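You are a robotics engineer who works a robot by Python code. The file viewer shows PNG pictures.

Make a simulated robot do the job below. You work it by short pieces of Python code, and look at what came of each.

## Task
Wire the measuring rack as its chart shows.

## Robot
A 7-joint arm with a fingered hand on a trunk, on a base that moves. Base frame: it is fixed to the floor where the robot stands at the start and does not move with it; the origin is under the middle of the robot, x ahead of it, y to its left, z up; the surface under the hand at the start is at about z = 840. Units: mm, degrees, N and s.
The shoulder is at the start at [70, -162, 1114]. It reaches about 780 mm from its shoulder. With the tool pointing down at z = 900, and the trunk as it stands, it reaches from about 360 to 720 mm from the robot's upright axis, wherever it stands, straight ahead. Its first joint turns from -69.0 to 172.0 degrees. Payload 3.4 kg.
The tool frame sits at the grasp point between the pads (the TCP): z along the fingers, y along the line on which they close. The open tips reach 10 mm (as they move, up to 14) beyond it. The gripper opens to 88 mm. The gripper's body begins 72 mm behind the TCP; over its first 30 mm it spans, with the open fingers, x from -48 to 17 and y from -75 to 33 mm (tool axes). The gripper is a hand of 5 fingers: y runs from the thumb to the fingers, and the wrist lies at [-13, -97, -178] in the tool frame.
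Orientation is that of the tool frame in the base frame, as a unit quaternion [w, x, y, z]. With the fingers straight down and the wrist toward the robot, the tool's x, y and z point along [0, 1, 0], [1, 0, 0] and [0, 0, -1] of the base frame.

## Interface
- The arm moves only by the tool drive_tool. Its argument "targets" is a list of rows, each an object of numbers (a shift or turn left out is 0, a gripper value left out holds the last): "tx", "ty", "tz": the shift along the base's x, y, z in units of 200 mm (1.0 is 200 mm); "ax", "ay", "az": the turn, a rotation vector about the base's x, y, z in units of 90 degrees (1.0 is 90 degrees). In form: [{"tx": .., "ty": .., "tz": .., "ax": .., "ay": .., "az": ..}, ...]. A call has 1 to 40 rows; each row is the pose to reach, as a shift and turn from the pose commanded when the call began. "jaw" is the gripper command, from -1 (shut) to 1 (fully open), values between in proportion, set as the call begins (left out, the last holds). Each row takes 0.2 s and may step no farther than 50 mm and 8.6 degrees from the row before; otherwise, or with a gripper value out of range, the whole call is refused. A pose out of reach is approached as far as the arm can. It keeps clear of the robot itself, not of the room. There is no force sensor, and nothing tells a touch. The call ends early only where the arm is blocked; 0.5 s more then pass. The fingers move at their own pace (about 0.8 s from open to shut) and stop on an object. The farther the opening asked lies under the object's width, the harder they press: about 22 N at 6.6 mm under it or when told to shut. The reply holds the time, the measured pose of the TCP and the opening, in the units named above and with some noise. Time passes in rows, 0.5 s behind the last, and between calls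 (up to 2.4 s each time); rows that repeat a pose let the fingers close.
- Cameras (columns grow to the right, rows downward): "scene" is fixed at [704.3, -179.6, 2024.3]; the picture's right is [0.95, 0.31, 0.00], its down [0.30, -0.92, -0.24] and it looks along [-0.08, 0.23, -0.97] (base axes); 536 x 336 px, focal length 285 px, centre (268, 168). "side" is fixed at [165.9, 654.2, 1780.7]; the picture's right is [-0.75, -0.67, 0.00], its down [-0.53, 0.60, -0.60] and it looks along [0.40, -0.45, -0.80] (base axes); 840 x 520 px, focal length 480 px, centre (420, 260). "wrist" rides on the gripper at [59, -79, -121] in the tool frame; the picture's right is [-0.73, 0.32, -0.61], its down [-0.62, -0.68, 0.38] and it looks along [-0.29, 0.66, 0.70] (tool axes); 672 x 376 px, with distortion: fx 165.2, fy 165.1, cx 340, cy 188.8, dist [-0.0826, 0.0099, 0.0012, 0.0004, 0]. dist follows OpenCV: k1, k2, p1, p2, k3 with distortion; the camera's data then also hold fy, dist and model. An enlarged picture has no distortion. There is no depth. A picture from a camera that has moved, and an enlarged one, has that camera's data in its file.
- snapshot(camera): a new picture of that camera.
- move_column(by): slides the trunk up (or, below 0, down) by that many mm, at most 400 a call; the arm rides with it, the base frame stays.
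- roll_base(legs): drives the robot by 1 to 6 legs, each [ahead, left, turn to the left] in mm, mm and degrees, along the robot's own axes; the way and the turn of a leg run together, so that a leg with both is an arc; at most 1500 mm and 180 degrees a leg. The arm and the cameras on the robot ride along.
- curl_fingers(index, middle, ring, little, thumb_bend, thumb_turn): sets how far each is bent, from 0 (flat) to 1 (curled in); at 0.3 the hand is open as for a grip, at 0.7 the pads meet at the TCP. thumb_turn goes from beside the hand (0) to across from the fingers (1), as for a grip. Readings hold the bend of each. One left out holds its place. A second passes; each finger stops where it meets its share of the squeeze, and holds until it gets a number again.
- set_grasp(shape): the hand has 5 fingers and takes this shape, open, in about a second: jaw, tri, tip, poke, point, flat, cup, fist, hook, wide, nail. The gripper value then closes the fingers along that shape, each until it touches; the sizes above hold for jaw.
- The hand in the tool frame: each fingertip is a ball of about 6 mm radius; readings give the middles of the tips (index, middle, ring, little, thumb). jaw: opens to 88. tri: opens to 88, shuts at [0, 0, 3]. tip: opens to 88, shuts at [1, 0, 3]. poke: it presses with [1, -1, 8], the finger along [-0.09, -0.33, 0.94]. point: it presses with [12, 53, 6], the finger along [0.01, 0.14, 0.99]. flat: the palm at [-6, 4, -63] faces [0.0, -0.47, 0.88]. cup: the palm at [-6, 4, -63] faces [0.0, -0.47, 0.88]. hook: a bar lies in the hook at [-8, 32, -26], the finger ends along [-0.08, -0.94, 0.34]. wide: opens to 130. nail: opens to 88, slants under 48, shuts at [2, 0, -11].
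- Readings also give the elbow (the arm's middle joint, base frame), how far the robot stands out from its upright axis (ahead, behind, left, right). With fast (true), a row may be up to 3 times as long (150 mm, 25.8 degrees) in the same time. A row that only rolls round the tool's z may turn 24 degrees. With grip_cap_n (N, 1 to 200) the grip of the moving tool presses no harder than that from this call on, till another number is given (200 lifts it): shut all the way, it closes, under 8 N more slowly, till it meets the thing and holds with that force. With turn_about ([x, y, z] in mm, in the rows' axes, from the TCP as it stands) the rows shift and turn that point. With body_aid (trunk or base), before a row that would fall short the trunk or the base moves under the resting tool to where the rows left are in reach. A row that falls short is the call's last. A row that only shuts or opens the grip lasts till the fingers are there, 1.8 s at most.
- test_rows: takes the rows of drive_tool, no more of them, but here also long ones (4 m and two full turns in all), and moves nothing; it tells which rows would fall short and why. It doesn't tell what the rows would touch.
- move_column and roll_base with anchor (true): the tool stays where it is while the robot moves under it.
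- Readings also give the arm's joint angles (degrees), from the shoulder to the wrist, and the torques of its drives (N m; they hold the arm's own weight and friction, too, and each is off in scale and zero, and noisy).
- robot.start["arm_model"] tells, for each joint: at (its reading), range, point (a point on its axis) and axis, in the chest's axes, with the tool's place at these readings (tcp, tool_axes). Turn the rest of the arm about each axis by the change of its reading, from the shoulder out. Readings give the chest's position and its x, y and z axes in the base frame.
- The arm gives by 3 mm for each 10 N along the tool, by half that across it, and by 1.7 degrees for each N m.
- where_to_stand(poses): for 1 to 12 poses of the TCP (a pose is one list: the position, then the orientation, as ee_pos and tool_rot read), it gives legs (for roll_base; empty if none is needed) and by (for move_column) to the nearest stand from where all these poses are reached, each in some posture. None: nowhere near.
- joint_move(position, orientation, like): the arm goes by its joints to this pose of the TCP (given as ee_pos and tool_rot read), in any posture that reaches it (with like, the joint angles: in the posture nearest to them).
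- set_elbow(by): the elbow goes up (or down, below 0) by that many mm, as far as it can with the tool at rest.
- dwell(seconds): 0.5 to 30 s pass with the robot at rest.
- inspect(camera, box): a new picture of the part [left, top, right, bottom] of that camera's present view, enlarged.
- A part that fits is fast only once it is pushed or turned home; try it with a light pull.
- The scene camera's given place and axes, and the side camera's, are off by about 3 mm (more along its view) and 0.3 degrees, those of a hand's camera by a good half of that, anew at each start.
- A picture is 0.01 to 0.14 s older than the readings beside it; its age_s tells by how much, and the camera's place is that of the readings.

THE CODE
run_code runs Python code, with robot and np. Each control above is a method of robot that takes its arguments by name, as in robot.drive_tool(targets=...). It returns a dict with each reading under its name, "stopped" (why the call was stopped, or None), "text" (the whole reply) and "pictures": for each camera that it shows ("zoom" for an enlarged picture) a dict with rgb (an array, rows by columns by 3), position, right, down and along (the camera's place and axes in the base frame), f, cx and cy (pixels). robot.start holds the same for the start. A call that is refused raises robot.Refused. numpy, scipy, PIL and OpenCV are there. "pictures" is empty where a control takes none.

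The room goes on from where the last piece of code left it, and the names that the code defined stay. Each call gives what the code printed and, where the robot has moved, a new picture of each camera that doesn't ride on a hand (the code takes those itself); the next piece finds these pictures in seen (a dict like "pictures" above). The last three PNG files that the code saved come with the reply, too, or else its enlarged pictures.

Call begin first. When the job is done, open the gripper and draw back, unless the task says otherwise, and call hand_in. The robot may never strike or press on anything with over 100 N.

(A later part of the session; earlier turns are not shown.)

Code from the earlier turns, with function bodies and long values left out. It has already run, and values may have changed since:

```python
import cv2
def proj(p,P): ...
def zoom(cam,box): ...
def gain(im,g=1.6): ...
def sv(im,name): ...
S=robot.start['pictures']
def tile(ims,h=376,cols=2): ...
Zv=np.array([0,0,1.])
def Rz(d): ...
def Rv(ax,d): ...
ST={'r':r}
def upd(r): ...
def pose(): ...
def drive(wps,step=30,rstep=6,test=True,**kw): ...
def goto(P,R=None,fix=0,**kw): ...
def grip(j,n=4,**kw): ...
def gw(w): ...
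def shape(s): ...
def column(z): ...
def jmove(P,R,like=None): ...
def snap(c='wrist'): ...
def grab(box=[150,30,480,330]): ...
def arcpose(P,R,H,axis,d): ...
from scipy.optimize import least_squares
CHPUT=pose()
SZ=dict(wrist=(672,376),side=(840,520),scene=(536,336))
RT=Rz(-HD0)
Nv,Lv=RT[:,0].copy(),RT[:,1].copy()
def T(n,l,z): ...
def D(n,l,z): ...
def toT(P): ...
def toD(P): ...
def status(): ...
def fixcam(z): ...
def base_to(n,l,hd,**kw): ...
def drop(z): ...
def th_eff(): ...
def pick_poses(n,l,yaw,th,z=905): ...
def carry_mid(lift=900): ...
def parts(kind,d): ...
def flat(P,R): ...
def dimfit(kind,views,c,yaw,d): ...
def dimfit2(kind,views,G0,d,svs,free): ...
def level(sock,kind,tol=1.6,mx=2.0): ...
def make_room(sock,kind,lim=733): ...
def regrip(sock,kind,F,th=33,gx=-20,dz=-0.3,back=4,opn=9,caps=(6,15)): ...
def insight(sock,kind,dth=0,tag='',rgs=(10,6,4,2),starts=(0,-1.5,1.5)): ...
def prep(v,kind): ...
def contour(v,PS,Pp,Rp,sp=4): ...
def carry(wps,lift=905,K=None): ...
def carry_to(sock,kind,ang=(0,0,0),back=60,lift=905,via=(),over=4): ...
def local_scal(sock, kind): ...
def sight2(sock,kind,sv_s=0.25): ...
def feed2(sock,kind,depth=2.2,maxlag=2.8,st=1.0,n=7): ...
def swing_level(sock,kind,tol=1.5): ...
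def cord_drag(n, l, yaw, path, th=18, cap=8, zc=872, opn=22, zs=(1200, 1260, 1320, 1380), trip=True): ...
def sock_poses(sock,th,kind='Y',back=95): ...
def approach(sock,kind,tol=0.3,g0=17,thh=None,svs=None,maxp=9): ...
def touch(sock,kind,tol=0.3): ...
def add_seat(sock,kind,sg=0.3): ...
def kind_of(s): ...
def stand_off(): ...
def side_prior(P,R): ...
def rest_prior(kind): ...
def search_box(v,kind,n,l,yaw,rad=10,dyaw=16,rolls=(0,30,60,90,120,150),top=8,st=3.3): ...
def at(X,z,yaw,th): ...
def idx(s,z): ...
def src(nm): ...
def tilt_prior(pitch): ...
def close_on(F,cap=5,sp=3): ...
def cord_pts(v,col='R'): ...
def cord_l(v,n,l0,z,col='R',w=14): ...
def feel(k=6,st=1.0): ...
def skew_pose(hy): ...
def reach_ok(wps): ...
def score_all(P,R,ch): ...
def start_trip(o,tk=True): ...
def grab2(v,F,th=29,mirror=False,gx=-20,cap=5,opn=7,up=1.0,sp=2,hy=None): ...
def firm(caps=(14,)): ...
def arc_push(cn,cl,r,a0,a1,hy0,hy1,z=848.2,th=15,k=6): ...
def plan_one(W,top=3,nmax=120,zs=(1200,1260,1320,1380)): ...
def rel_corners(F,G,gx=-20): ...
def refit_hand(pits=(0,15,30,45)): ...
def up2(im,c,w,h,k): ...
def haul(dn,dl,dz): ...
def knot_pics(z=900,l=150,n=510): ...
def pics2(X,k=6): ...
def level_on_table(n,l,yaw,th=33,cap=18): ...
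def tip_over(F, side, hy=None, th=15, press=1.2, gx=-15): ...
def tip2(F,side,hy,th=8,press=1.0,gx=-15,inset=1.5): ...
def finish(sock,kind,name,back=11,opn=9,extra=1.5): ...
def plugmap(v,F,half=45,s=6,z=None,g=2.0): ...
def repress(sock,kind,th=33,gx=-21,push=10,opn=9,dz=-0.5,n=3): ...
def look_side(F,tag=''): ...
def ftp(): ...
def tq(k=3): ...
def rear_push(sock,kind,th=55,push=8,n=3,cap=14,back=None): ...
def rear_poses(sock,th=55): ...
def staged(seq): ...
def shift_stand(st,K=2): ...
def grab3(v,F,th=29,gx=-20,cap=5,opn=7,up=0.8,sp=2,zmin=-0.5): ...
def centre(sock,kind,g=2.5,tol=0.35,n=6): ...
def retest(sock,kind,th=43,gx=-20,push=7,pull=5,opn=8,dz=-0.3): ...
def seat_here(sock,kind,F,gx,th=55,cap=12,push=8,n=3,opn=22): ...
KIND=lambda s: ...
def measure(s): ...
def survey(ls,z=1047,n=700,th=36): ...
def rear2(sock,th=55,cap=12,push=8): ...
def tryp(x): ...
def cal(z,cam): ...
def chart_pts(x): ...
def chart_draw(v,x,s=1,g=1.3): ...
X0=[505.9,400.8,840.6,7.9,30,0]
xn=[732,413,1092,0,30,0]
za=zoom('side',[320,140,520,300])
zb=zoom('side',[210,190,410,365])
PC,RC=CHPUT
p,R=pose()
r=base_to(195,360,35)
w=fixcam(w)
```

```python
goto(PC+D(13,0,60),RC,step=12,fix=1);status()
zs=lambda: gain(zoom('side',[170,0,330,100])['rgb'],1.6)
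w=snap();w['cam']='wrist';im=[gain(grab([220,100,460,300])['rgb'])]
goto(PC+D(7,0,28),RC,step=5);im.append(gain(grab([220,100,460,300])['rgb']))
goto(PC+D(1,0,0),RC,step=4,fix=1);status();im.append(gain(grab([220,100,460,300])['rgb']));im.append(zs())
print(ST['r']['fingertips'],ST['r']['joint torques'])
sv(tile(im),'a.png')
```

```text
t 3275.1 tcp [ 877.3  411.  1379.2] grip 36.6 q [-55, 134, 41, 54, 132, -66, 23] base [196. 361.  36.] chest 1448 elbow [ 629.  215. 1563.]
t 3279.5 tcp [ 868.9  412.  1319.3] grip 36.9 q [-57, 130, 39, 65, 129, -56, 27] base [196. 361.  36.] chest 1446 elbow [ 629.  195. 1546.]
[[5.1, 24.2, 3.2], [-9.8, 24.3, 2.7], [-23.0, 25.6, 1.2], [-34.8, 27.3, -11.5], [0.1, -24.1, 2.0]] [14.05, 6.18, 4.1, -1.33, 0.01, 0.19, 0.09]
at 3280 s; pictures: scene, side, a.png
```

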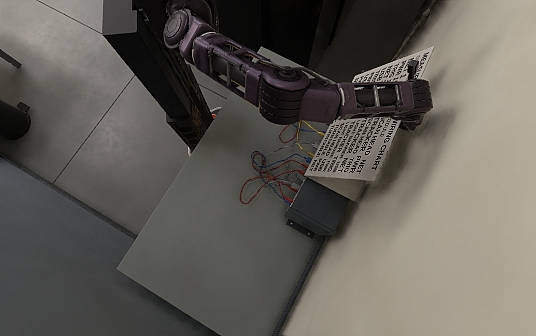

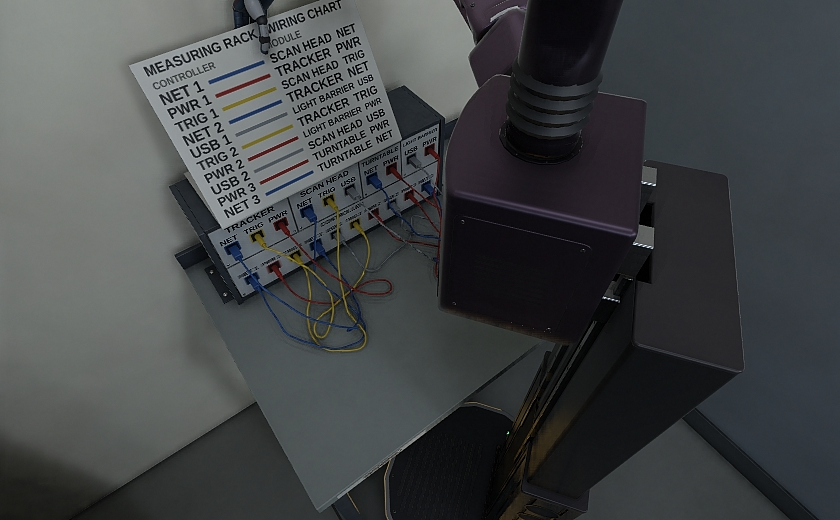

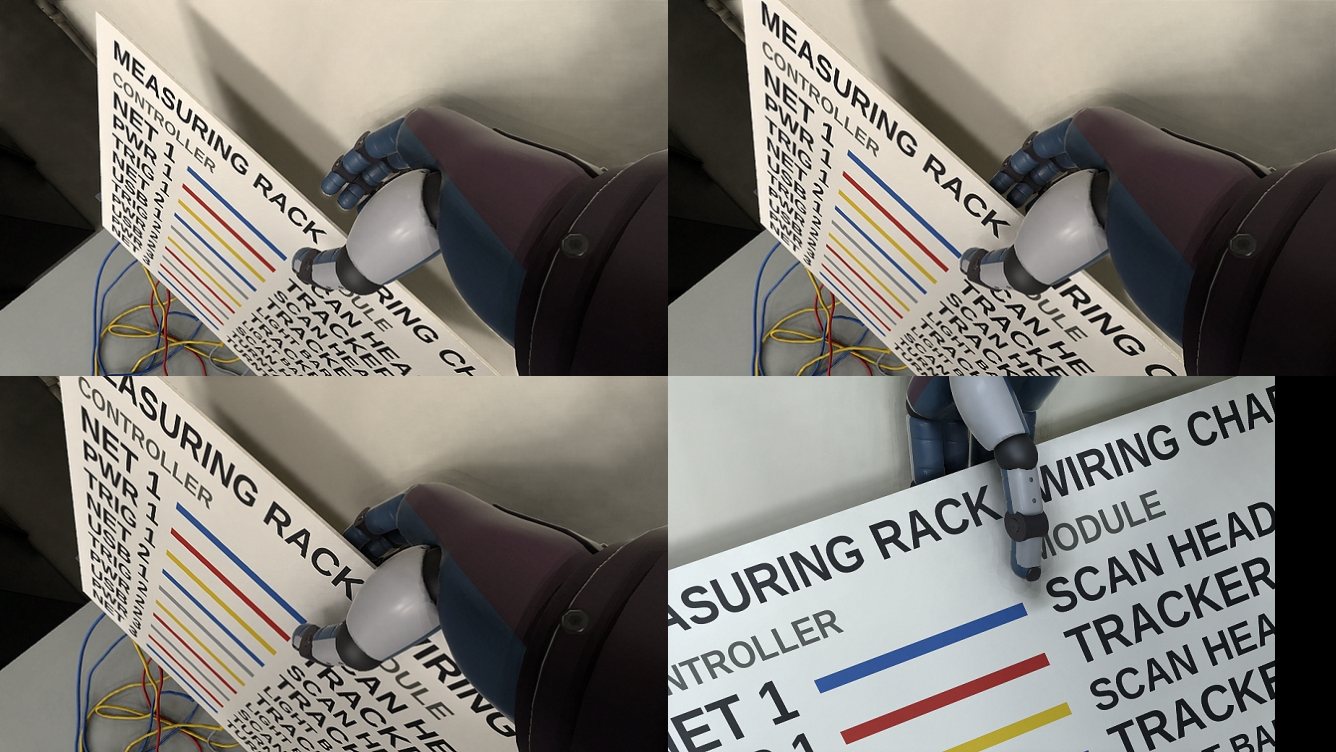

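```python
def chart_frame(x): return T(*x[:3]),RT@Rz(x[3])@Rv([0,1,0],x[4])@Rv([1,0,0],x[5])
MG=40
def chart_rect(v,x):
    H,R=chart_frame(x);jj,ii=np.meshgrid(np.arange(297+2*MG),np.arange(420+2*MG),indexing='ij')
    P=H+(210+MG-ii)[...,None]*R[:,1]+(297+MG-jj)[...,None]*R[:,2];uv=proj(v,P).astype(np.float32)
    g=cv2.cvtColor(np.asarray(v['rgb']).astype(np.uint8),cv2.COLOR_RGB2GRAY)
    return cv2.remap(g,uv[...,0],uv[...,1],cv2.INTER_LINEAR).astype(np.float32),uv
def chart_views(x):
    out=[];P=np.array([chart_pts(x)[k] for k in ('TL','TR','BR','BL')])
    for cam in ('side','scene'):
        uv=proj(cal(S[cam],cam),P);W_,H_=SZ[cam];a=np.maximum(uv.min(0)-25,0);b=np.minimum(uv.max(0)+25,[W_,H_])
        out.append(cal(zoom(cam,[a[0],a[1],b[0],b[1]]),cam))
    return out
def chart_track(x,views=None,its=(36,14,6),show_=True):
    views=views or chart_views(x);x=np.array(x,float)
    for rg in its:
        obs=[]
        for v in views:
            im,uv=chart_rect(v,x)
            for j in range(MG+8,MG+297-48,24):
                for i in range(MG+8,MG+420-60,30):
                    t=CTEX[j:j+40,i:i+56]
                    if t.std()<12: continue
                    w=im[j-rg:j+40+rg,i-rg:i+56+rg];r=cv2.matchTemplate(w,t,cv2.TM_CCOEFF_NORMED);_,m,_,(a,b)=cv2.minMaxLoc(r)
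                    if m>0.6: obs.append((v,[0,210+MG-(i+28),297+MG-(j+20)],uv[j+20+b-rg,i+28+a-rg]))
        if len(obs)<12: print('few',len(obs));return x,views
        def f(y):
            H,R=chart_frame(y);return np.concatenate([(proj(v,H+np.array([o[1] for o in obs if o[0] is v])@R.T)-np.array([o[2] for o in obs if o[0] is v])).ravel() for v in views if any(o[0] is v for o in obs)])
        s=least_squares(f,x,loss='cauchy',f_scale=2.0);x=s.x
    if show_: print('chart',x.round(1),'n',[sum(o[0] is v for o in obs) for v in views],'med',np.median(np.abs(s.fun)).round(2))
    return x,views
# reference texture: the chart on the rack top, seen by both cameras
xn=np.array([733.5,413,1092,0,30,0.]);vw=chart_views(xn)
def corner_fit():
    return None
CTEX,_=chart_rect(vw[0],xn)
xc,vw=chart_track(xn,vw)
sv(tile([np.dstack([CTEX.astype(np.uint8)]*3),np.dstack([chart_rect(vw[1],xc)[0].astype(np.uint8)]*3)]),'a.png')
x0f,_=chart_track(X0,[cal(S['side'],'side'),cal(S['scene'],'scene')],its=(14,6))
```

```text
chart [ 732.1  413.  1092.5    0.6   30.9    0.5] n [132, 67] med 0.38
chart [504.9 407.2 845.7   7.   29.6   0.2] n [130, 5] med 0.07
at 3280 s; pictures: a.png
```

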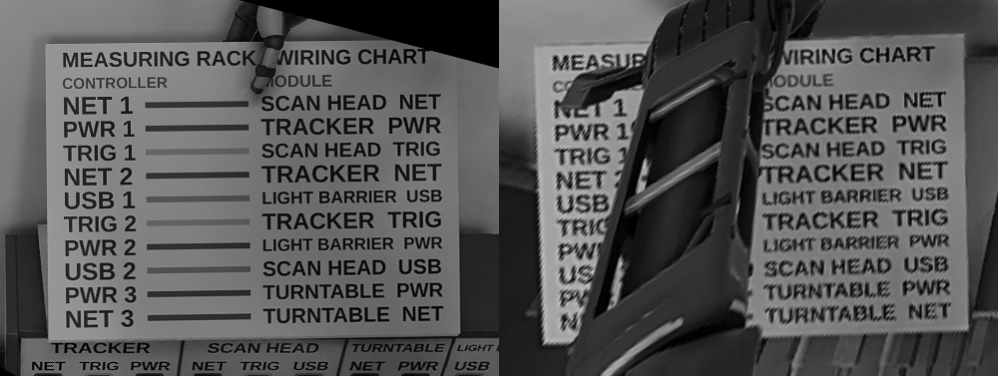

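```python
XS=x0f.copy()
grip(-1,n=6,grip_cap_n=6);xc,vw=chart_track(xc);print(ST['r']['grip_width'])
grip(-1,n=6,grip_cap_n=200);xc,vw=chart_track(xc);print(ST['r']['grip_width'],ST['r']['fingertips'],ST['r']['joint torques'])
sv(tile([chart_draw(v,xc) for v in vw],h=420),'a.png')
```

```text
chart [ 732.2  412.8 1092.4    0.8   30.8    0.5] n [132, 67] med 0.33
0.0
chart [ 734.1  413.2 1092.2    1.1   30.9    0.5] n [132, 66] med 0.4
0.0 [[6.1, 4.7, 4.4], [-10.6, 1.1, 2.4], [-23.5, -0.4, 1.0], [-36.4, 0.3, -10.2], [0.6, -7.3, 2.7]] [12.93, 5.52, 4.23, -1.24, 0.12, 0.2, 0.01]
at 3284 s; pictures: scene, side, a.png
```

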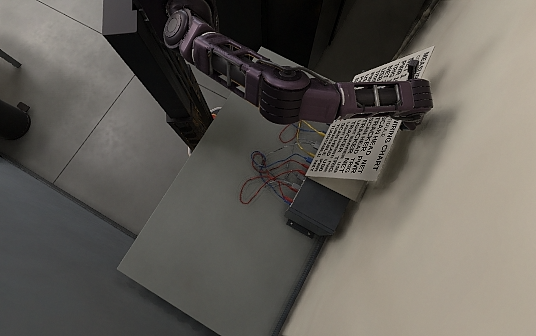

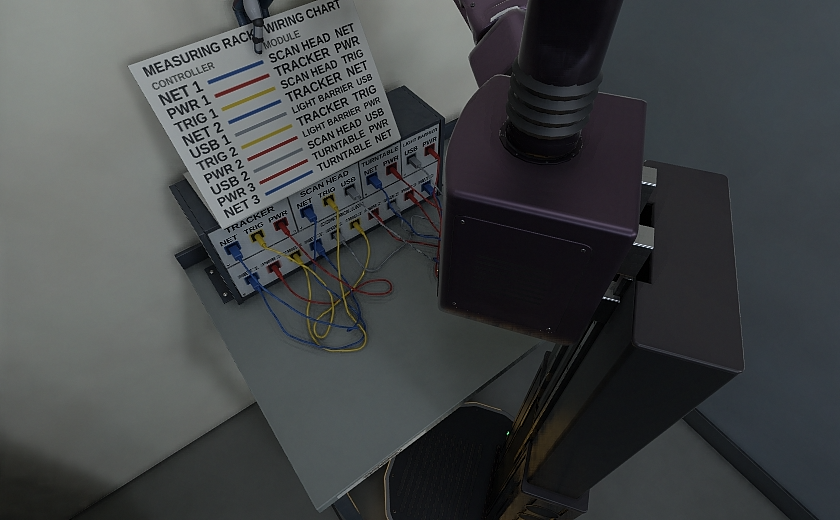

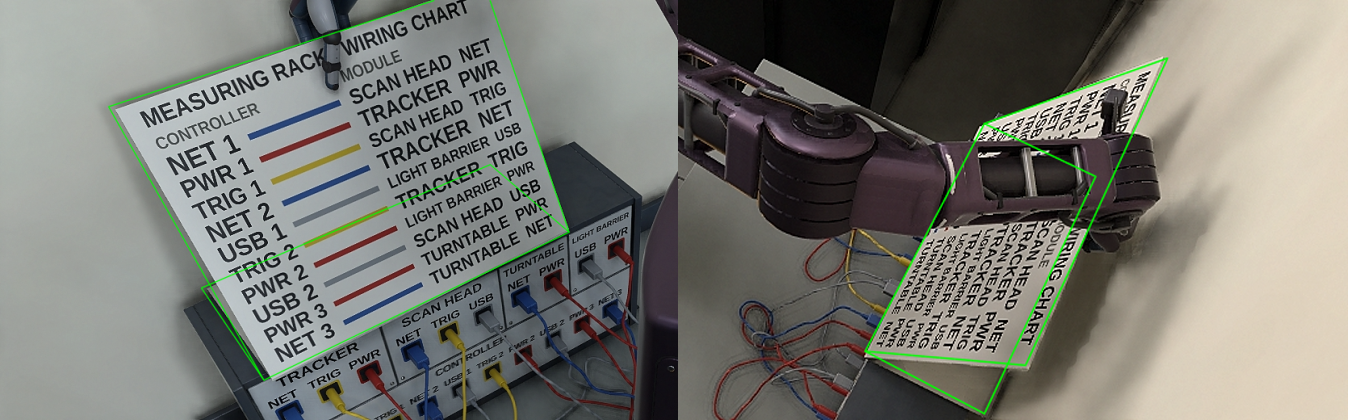

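```python
p,R=pose();goto(p+D(-11,0,8.5),R,step=2.5)
p,R=pose();hinge=p-Nv*123-Zv*231;P,_=arcpose(p,R,hinge,Lv,-3.0);goto(P,R,step=3)
xc,vw=chart_track(xc+[0,0,0,0,-5,0])
p,R=pose();hinge=p-Nv*110-Zv*238;wps=[]
for k in range(1,6):
    P,_=arcpose(p,R,hinge,Lv,-2*k);wps.append((P,Rv(Lv,-1.0*k)@R))
drive(wps,step=5);status()
xc,vw=chart_track(xc+[0,0,0,0,-9,0])
p,R=pose();goto(p+D(-10,0,26),R,step=4);status()
xc,vw=chart_track(xc+[-10,0,22,0,0,0]);print(ST['r']['fingertips'])
sv(tile([chart_draw(v,xc) for v in vw],h=420),'a.png')
```

```text
chart [ 741.5  412.4 1089.7   -0.5   23.2   -0.2] n [131, 56] med 0.51
t 3289.9 tcp [ 800.5  412.9 1349.2] grip 0.0 q [-37, 124, 29, 92, 114, -50, 47] base [196. 361.  36.] chest 1446 elbow [ 594.  143. 1576.]
chart [ 726.3  415.  1095.9   -0.5   16.3    0.4] n [131, 39] med 0.22
t 3291.7 tcp [ 791.4  412.6 1375.3] grip 0.0 q [-33, 124, 30, 94, 115, -54, 48] base [196. 361.  36.] chest 1446 elbow [ 587.  137. 1591.]
chart [ 718.5  417.6 1120.8    0.4   15.8    1.2] n [129, 36] med 0.11
[[3.8, 3.7, 3.8], [-11.0, -0.3, 0.8], [-22.9, -1.2, -0.3], [-36.4, 0.3, -10.2], [-0.2, -6.7, 2.1]]
at 3292 s; pictures: scene, side, a.png
```

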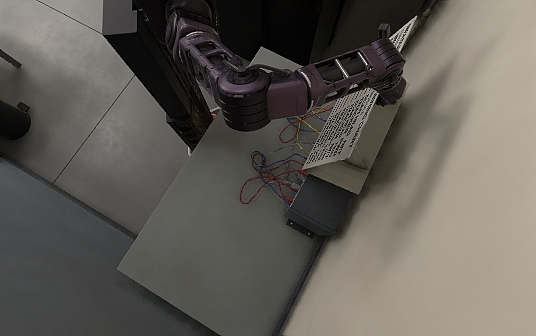

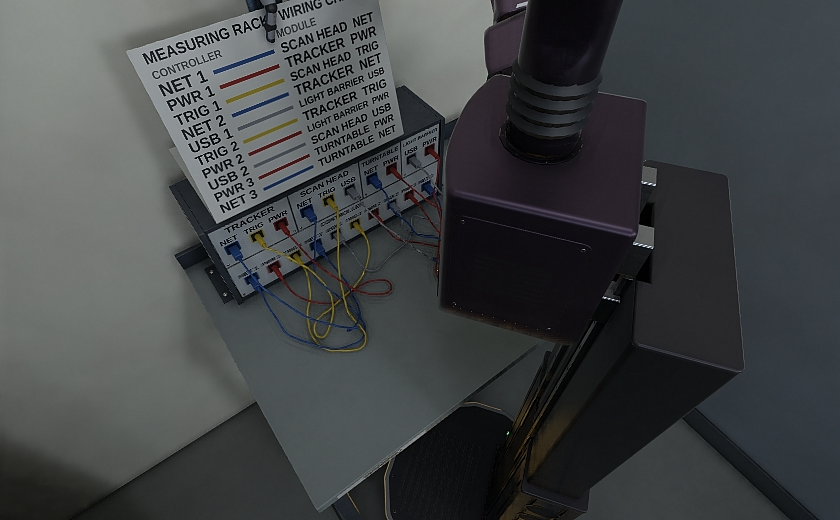

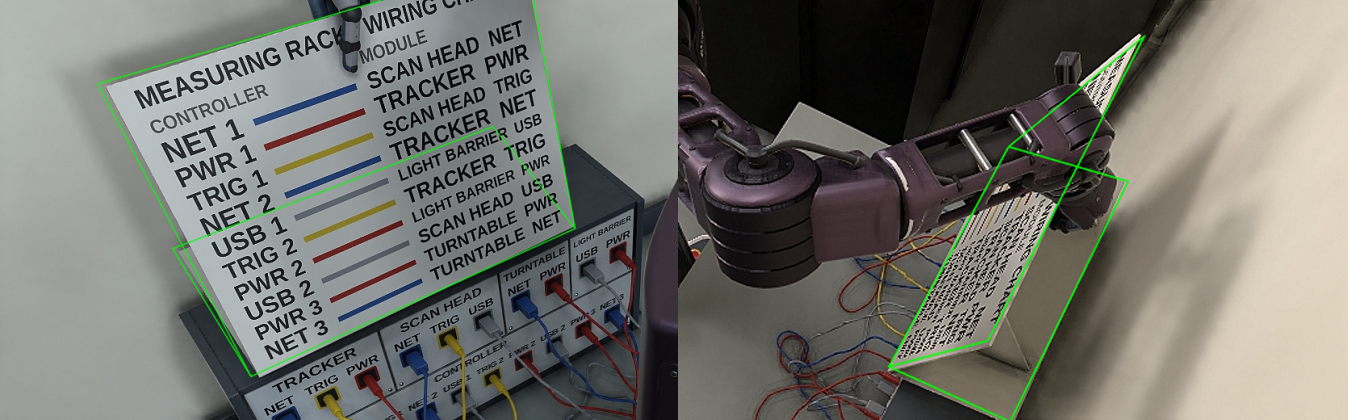

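```python
p0,R0=pose()
r=base_to(-160,361,35.7);print(r['stopped']);status()
p,R=pose();xc,vw=chart_track(xc+np.r_[toD(p-p0),0,0,0])
goto(p,Rz(5.5)@R,step=5,rstep=1.5)
p0,R0=pose();r=column(1290);print(r['stopped']);status()
p,R=pose();xc,vw=chart_track(xc+np.r_[toD(p-p0),5.5,0,0]+[0,-7,0,0,0,0])
sv(tile([chart_draw(v,xc) for v in vw],h=420),'a.png')
```

```text
None
t 3294.8 tcp [ 434.9  413.8 1375.9] grip 0.0 q [-33, 124, 29, 94, 114, -54, 48] base [-162.  360.   36.] chest 1448 elbow [ 234.  140. 1589.]
chart [ 368.5  416.1 1121.2    2.4   15.1    0.8] n [131, 0] med 0.04
None
t 3298.3 tcp [ 434.6  414.2 1218. ] grip 0.0 q [-35, 123, 32, 92, 117, -55, 40] base [-162.  360.   36.] chest 1292 elbow [ 234.  138. 1426.]
chart [367.7 409.7 966.9   9.   15.1   1.1] n [131, 0] med 0.02
at 3298 s; pictures: scene, side, a.png
```

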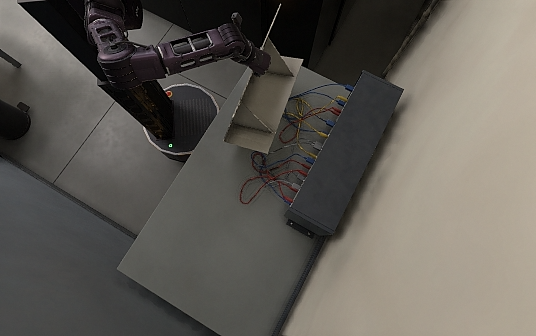

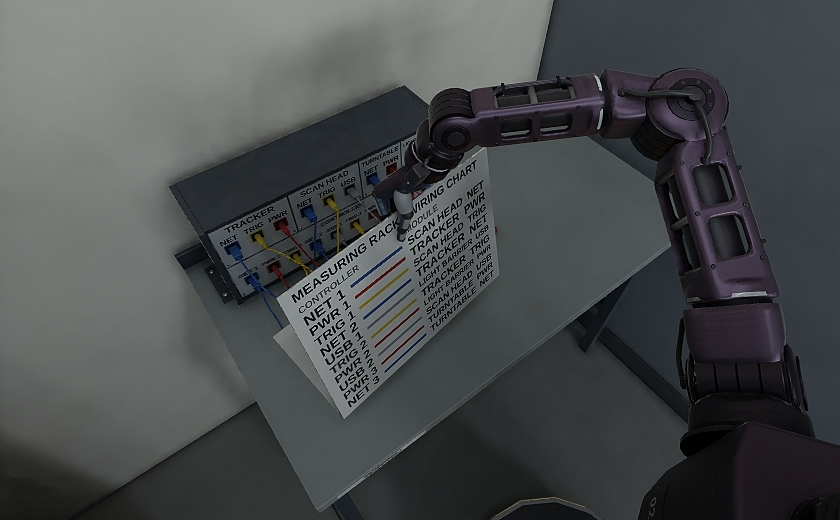

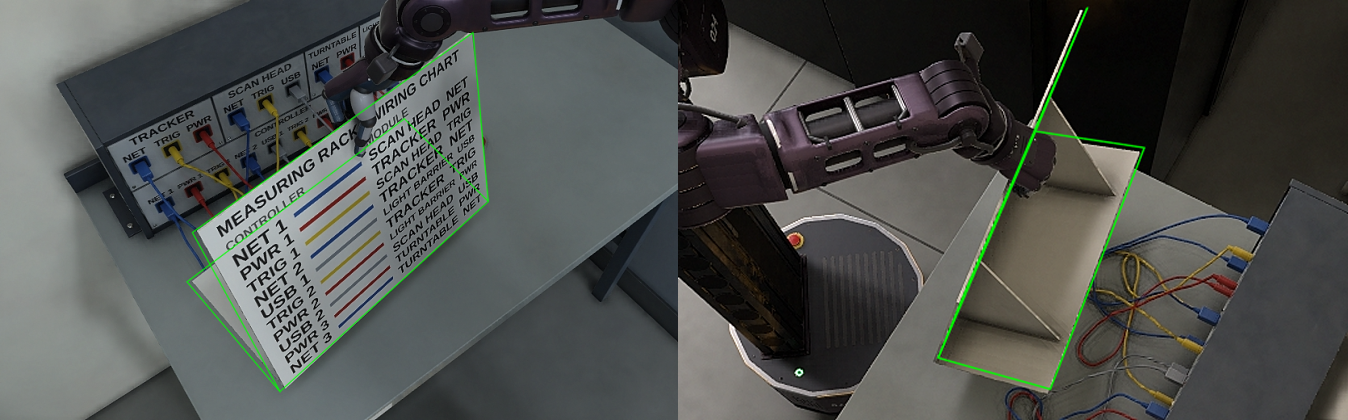

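```python
p,R=pose();goto(p,Rz(-2)@R,step=5,rstep=1.5)
p0,R0=pose();r=column(1192);print(r['stopped']);status()
p,R=pose();xc,vw=chart_track(xc+np.r_[toD(p-p0),-2,0,0])
im=[chart_draw(vw[1],xc)]
p0,R0=pose();goto(p0+D(60,0,0),R0,step=5);status()
p,R=pose();xc,vw=chart_track(xc+np.r_[toD(p-p0),0,0,0])
sv(tile(im+[chart_draw(v,xc) for v in vw[::-1]],h=420),'a.png')
```

```text
None
t 3300.7 tcp [ 434.4  414.3 1117.3] grip 0.0 q [-34, 123, 31, 92, 116, -54, 43] base [-162.  360.   36.] chest 1191 elbow [ 235.  139. 1329.]
chart [363.2 411.2 870.4   6.1  16.    0.8] n [131, 0] med 0.02
t 3304.1 tcp [ 494.9  414.1 1116.8] grip 0.0 q [-46, 128, 37, 72, 125, -57, 28] base [-162.  360.   36.] chest 1191 elbow [ 259.  177. 1318.]
chart [411.  413.9 874.6   4.3  18.6   1. ] n [131, 0] med 0.04
at 3304 s; pictures: scene, side, a.png
```

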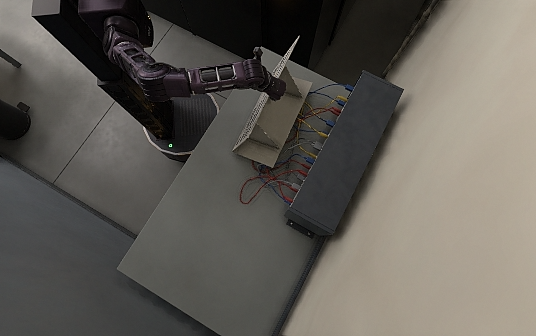

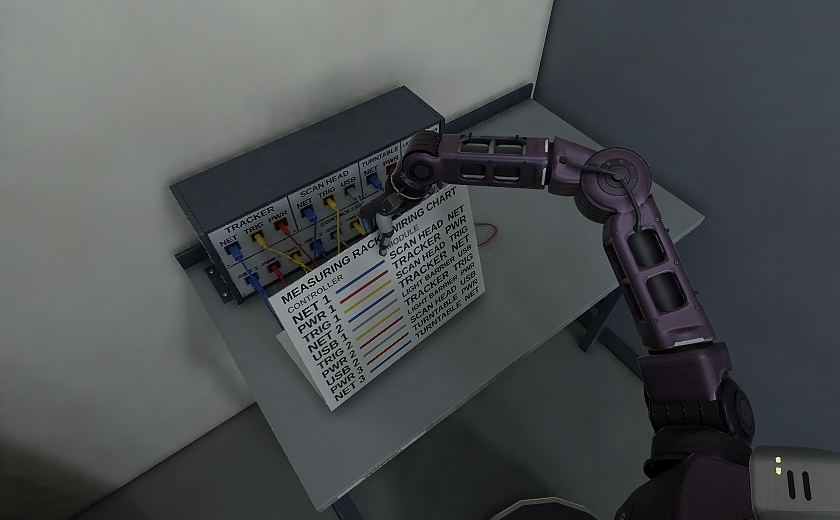

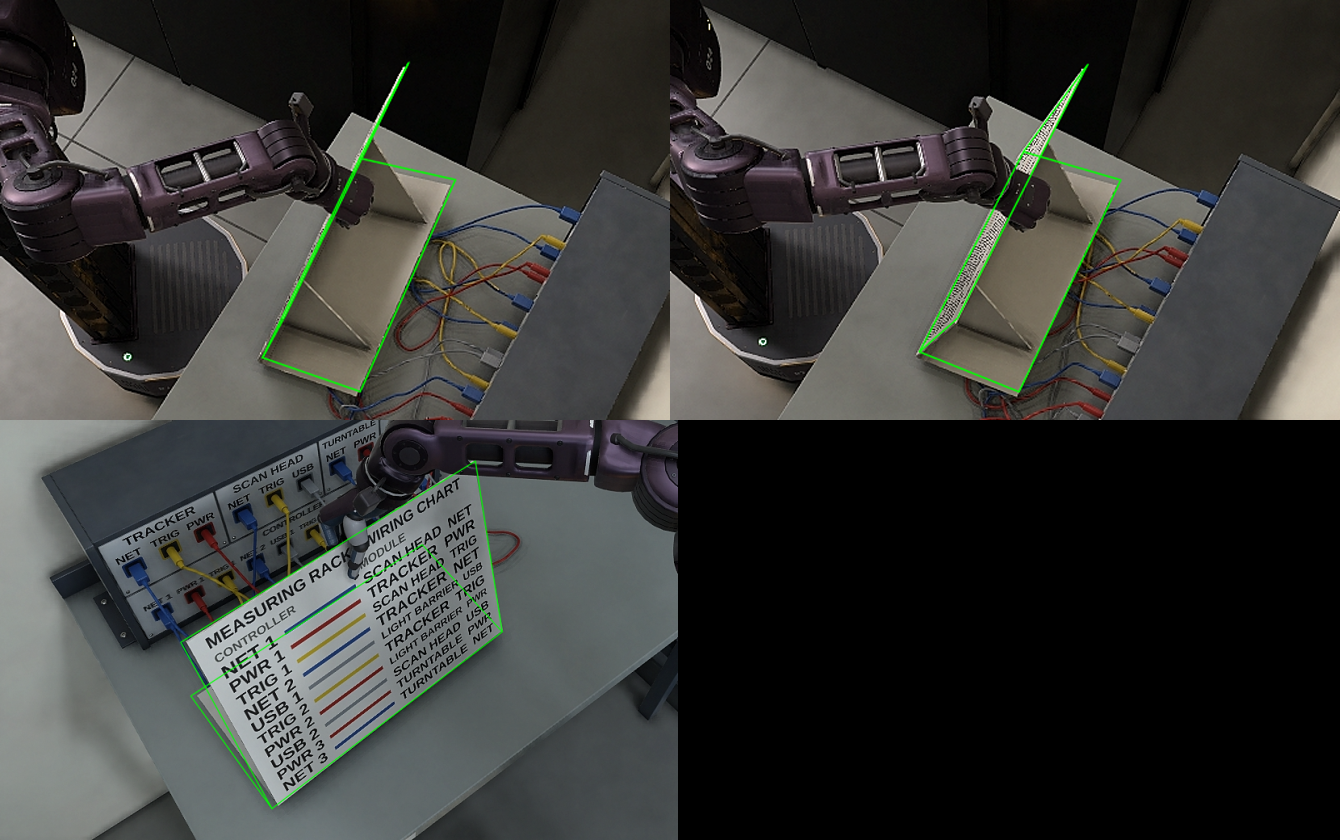

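```python
r=base_to(-40,360,35.7,anchor=True);print(r['stopped']);status()
xc,vw=chart_track(xc)
for k in range(2):
    p0,R0=pose();goto(p0+D(38,0,-2),Rz(1)@R0,step=4);status()
    p,R=pose();xc,vw=chart_track(xc+np.r_[toD(p-p0),0,0,0])
print({k:toT(x).round() for k,x in chart_pts(xc).items()})
sv(tile([chart_draw(v,xc) for v in vw[::-1]],h=480),'a.png')
```

```text
None
t 3307.4 tcp [ 494.5  414.2 1116.5] grip 0.0 q [-24, 121, 26, 109, 109, -54, 56] base [-38. 361.  36.] chest 1192 elbow [ 334.  111. 1334.]
chart [414.7 412.2 872.3   5.1  17.7   0.8] n [131, 0] med 0.04
t 3309.8 tcp [ 531.5  414.9 1115.2] grip 0.0 q [-31, 122, 30, 98, 114, -54, 46] base [-38. 361.  36.] chest 1192 elbow [ 348.  124. 1330.]
chart [440.5 411.7 873.7   5.1  20.5   0.9] n [131, 0] med 0.03
t 3312.3 tcp [ 569.8  414.1 1114.2] grip 0.0 q [-38, 125, 33, 87, 119, -54, 37] base [-38. 361.  36.] chest 1192 elbow [ 365.  147. 1325.]
chart [465.9 410.3 875.5   5.3  23.9   0.9] n [131, 1] med 0.08
{'TL': array([ 568.,  626., 1150.]), 'TR': array([ 604.,  208., 1144.]), 'BR': array([484., 201., 873.]), 'BL': array([448., 619., 879.]), 'PL': array([636., 635., 899.]), 'PR': array([672., 217., 893.])}
at 3312 s; pictures: scene, side, a.png
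```

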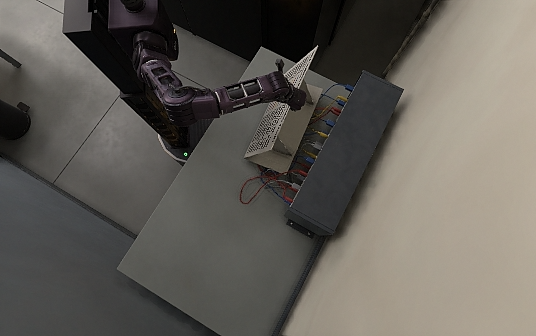

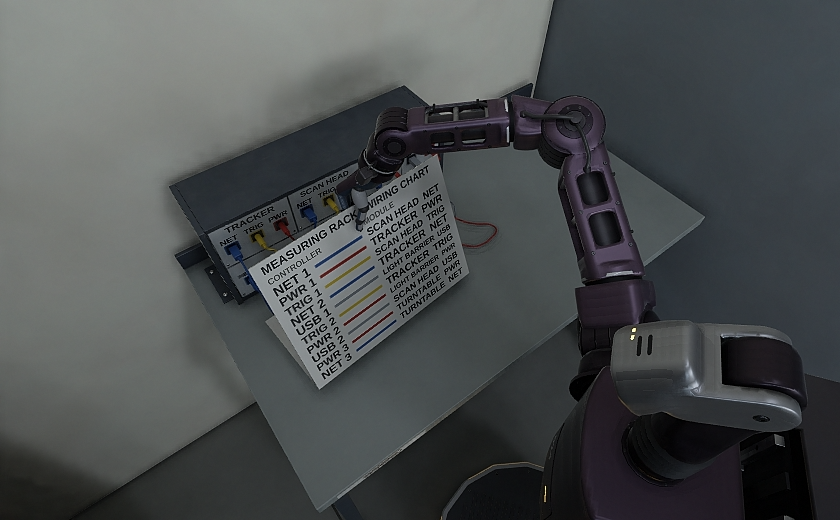

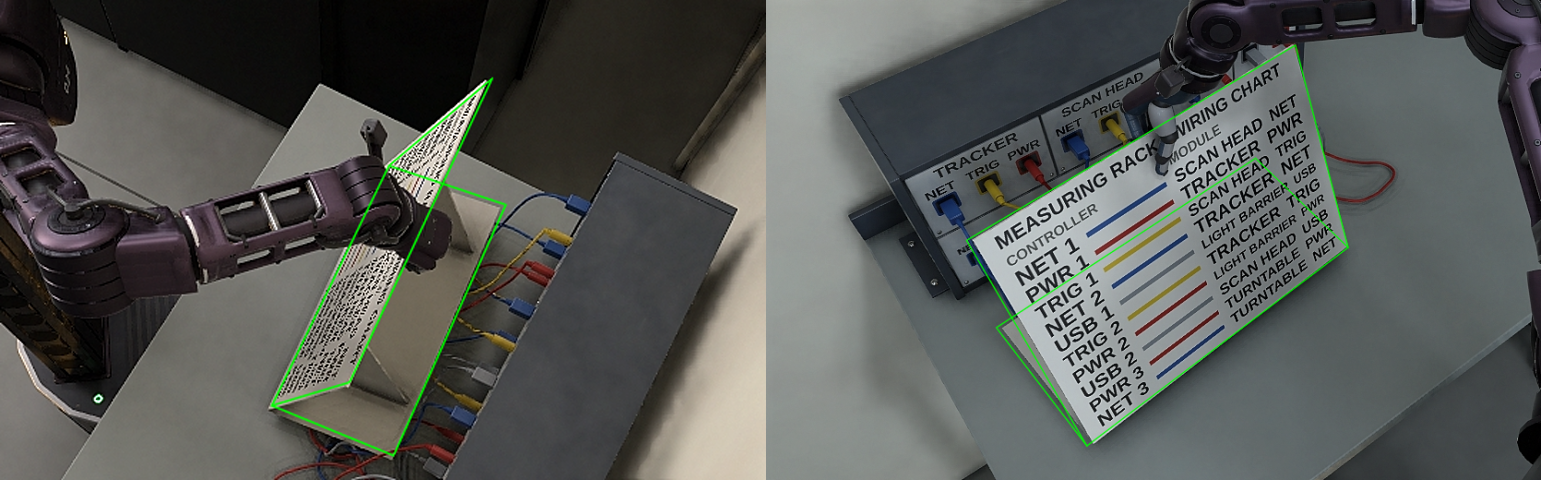

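```python
def cstep(d,lean=0,yaw=0):
    global xc,vw
    p0,R0=pose();goto(p0+D(*d),Rz(yaw)@Rv(Lv,lean)@R0,step=3,rstep=1);p,R=pose();xc,vw=chart_track(xc+np.r_[toD(p-p0)*[0.6,1,1],0,0,0])
    P=chart_pts(xc);print('   tcp',toT(p).round(),'PR',toT(P['PR']).round(),'PL',toT(P['PL']).round(),'tq',ST['r']['joint torques'][:4])
cstep((22,0,-3),yaw=0.5)
cstep((8,0,-10),lean=1)
cstep((6,0,-8),lean=1.5)
sv(tile([chart_draw(v,xc) for v in vw[::-1]],h=480),'a.png')
```

```text
chart [476.2 411.6 879.4   5.1  26.3   1.2] n [131, 6] med 0.18
   tcp [ 592.  415. 1111.] PR [682. 217. 888.] PL [648. 636. 896.] tq [12.15, 7.62, 4.72, -1.99]
chart [483.6 409.3 867.4   4.6  26.9   0.8] n [131, 22] med 0.28
   tcp [ 599.  416. 1101.] PR [688. 214. 875.] PL [657. 633. 880.] tq [11.64, 5.83, 4.57, -2.0]
chart [487.2 407.8 862.9   4.9  27.5   0.7] n [131, 23] med 0.28
   tcp [ 605.  415. 1094.] PR [693. 214. 869.] PL [659. 632. 873.] tq [11.65, 6.38, 3.8, -1.95]
at 3317 s; pictures: scene, side, a.png
```

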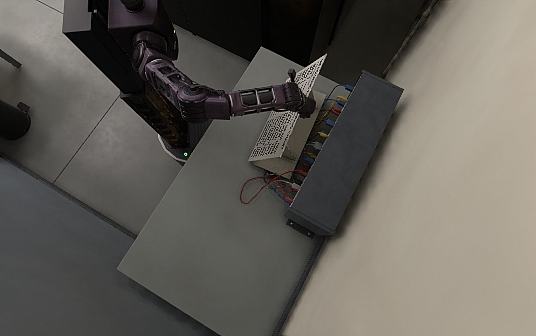

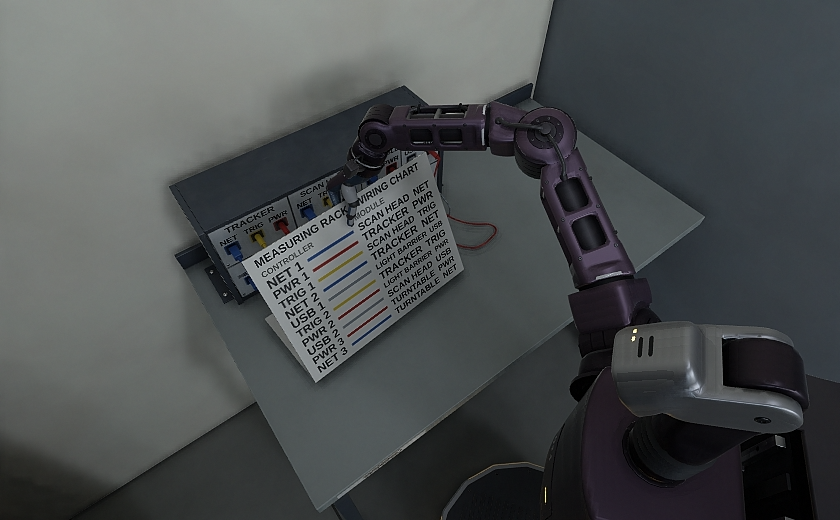

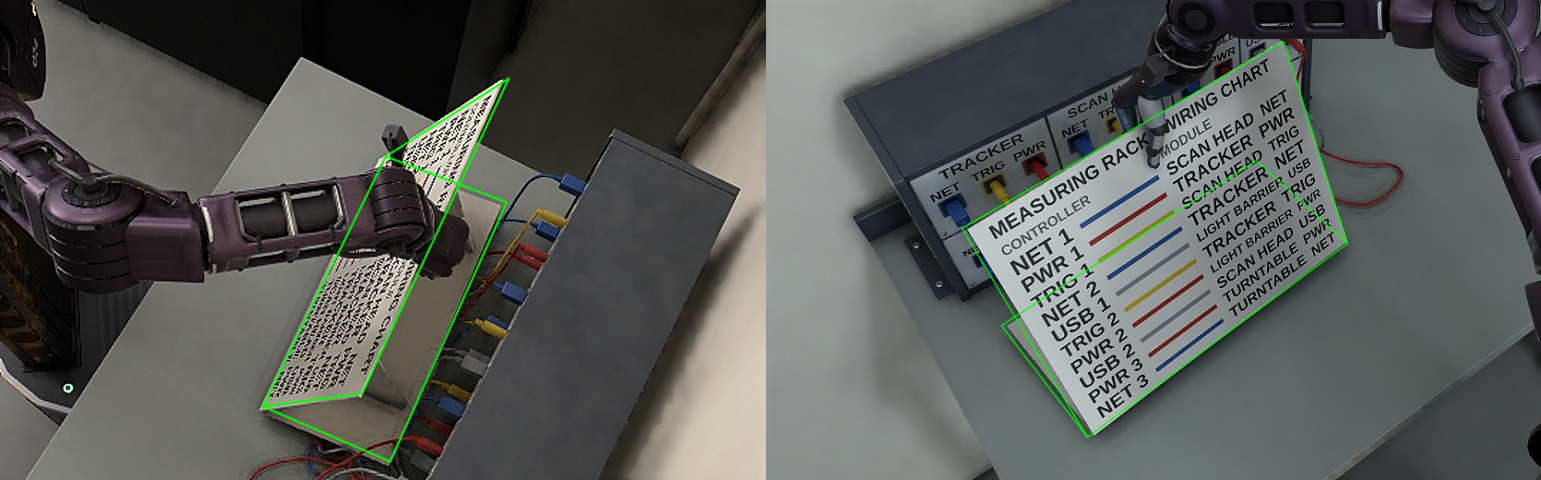

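```python
cstep((-4,0,-6),lean=1)
cstep((0,0,-5),lean=1)
cstep((1,0,-4),lean=1)
sv(tile([chart_draw(v,xc) for v in vw[::-1]],h=480),'a.png')
```

```text
chart [490.  406.5 853.6   5.1  25.8   0.3] n [131, 21] med 0.24
   tcp [ 601.  414. 1089.] PR [697. 214. 867.] PL [660. 632. 869.] tq [11.75, 5.42, 3.39, -1.64]
chart [490.7 404.8 849.5   5.8  25.6   0.1] n [131, 7] med 0.13
   tcp [ 602.  415. 1084.] PR [700. 215. 864.] PL [658. 633. 865.] tq [10.61, 4.72, 3.42, -1.84]
chart [489.4 405.6 850.2   5.9  25.6  -0.1] n [131, 12] med 0.18
   tcp [ 603.  415. 1082.] PR [700. 216. 865.] PL [656. 634. 864.] tq [9.84, 5.14, 2.78, -1.77]
at 3320 s; pictures: scene, side, a.png
```

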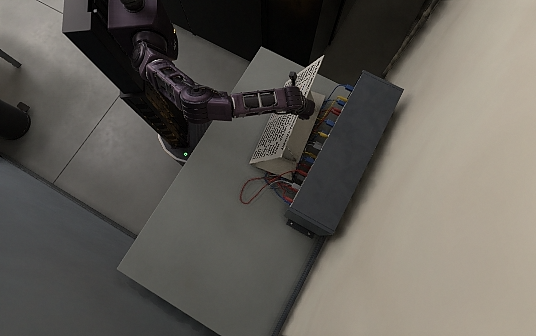

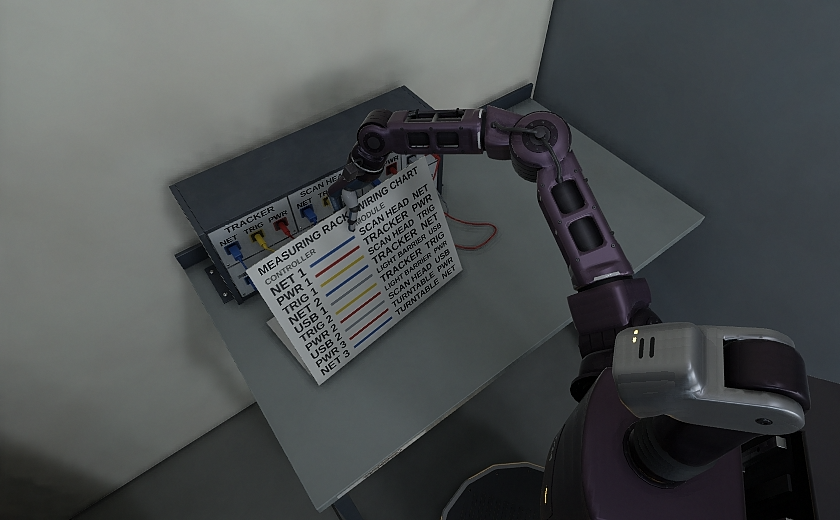

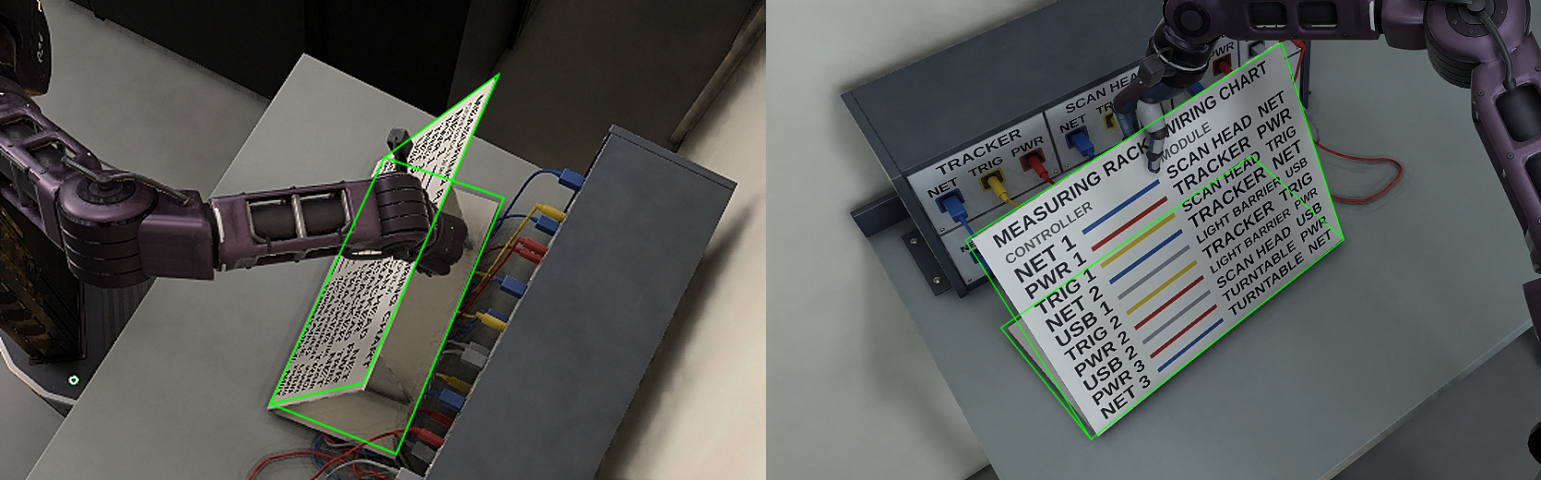

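```python
cstep((-3,0,9),lean=0)
cstep((-5,0,0),lean=-0.5)
cstep((2,0,-5),lean=0.5)
cstep((3,0,-2),lean=0.5)
grip(gw(12),n=4);xc,vw=chart_track(xc)
grip(gw(30),n=4);xc,vw=chart_track(xc)
sv(tile([chart_draw(v,xc) for v in vw[::-1]],h=480),'a.png');print(ST['r']['fingertips'])
```

```text
chart [484.3 403.  855.    6.6  26.7   0.3] n [131, 14] med 0.23
   tcp [ 599.  415. 1088.] PR [696. 216. 865.] PL [649. 633. 867.] tq [13.82, 6.17, 4.7, -1.45]
chart [482.  403.  854.8   6.8  25.7   0.1] n [131, 9] med 0.18
   tcp [ 596.  414. 1086.] PR [695. 217. 869.] PL [645. 634. 869.] tq [12.76, 7.17, 5.01, -1.87]
chart [484.3 402.3 850.1   6.4  25.8  -0.3] n [131, 10] med 0.24
   tcp [ 597.  415. 1083.] PR [696. 215. 865.] PL [649. 632. 863.] tq [11.37, 6.29, 4.24, -2.2]
chart [485.2 401.3 848.7   6.4  26.7  -0.2] n [131, 19] med 0.19
   tcp [ 598.  416. 1082.] PR [697. 214. 861.] PL [650. 631. 859.] tq [10.9, 5.83, 3.47, -2.15]
chart [481.2 403.6 850.9   6.3  25.5  -0.6] n [132, 2] med 0.19
chart [477.1 404.5 848.6   6.9  24.5  -0.2] n [132, 1] med 0.17
[[5.3, 21.3, 2.9], [-8.5, 21.1, 3.6], [-24.7, 21.0, -0.3], [-35.9, 23.1, -11.0], [-0.2, -24.0, 2.7]]
at 3327 s; pictures: scene, side, a.png
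```

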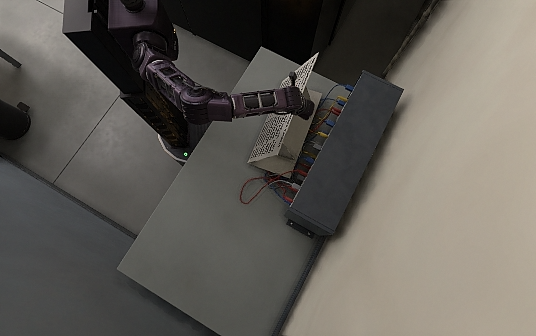

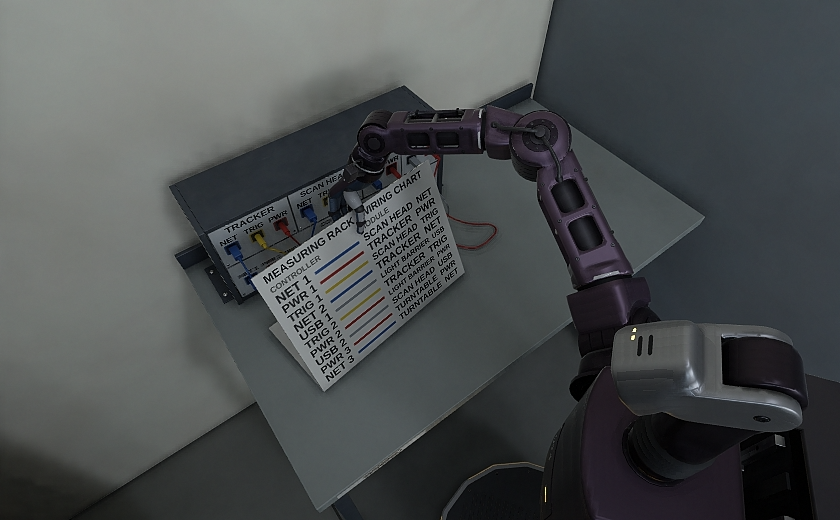

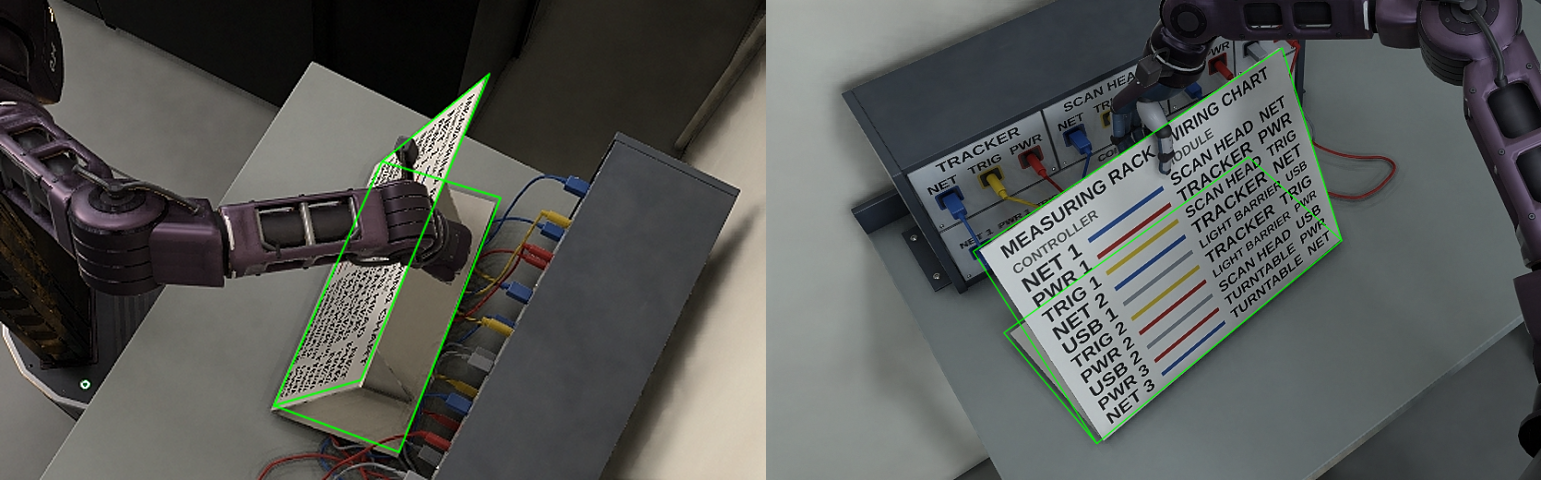

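```python
def cdiff(x):
    A=chart_pts(x);B=chart_pts(XS);d={k:round(float(np.linalg.norm(A[k]-B[k]))) for k in A};c=np.mean([A[k]-B[k] for k in A],0);print('   off start',d,'centre',toD(c).round(1))
cdiff(xc)
grip(gw(60),n=4);xc,vw=chart_track(xc);cdiff(xc)
for k in range(3):
    upd(robot.dwell(seconds=3));xc,vw=chart_track(xc);cdiff(xc)
sv(tile([chart_draw(v,xc) for v in vw[::-1]]+[gain(grab([220,100,460,300])['rgb'])],h=420),'a.png')
```

```text
off start {'TL': 54, 'TR': 54, 'BR': 28, 'BL': 28, 'PL': 35, 'PR': 35} centre [-36.   -2.7  12.6]
chart [473.9 405.5 846.7   7.6  22.9   0.5] n [132, 0] med 0.18
   off start {'TL': 67, 'TR': 62, 'BR': 29, 'BL': 33, 'PL': 42, 'PR': 38} centre [-41.8  -2.4  13.6]
chart [474.2 405.1 846.1   7.5  23.    0.4] n [132, 0] med 0.12
   off start {'TL': 66, 'TR': 62, 'BR': 29, 'BL': 33, 'PL': 41, 'PR': 37} centre [-41.4  -2.8  12.8]
chart [474.5 404.6 845.5   7.5  23.    0.3] n [132, 5] med 0.14
   off start {'TL': 65, 'TR': 61, 'BR': 29, 'BL': 32, 'PL': 40, 'PR': 37} centre [-41.   -3.1  12.1]
chart [473.8 405.5 846.9   7.6  22.9   0.4] n [132, 0] med 0.22
   off start {'TL': 67, 'TR': 62, 'BR': 29, 'BL': 33, 'PL': 42, 'PR': 38} centre [-41.9  -2.4  13.7]
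at 3337 s; pictures: scene, side, a.png
```

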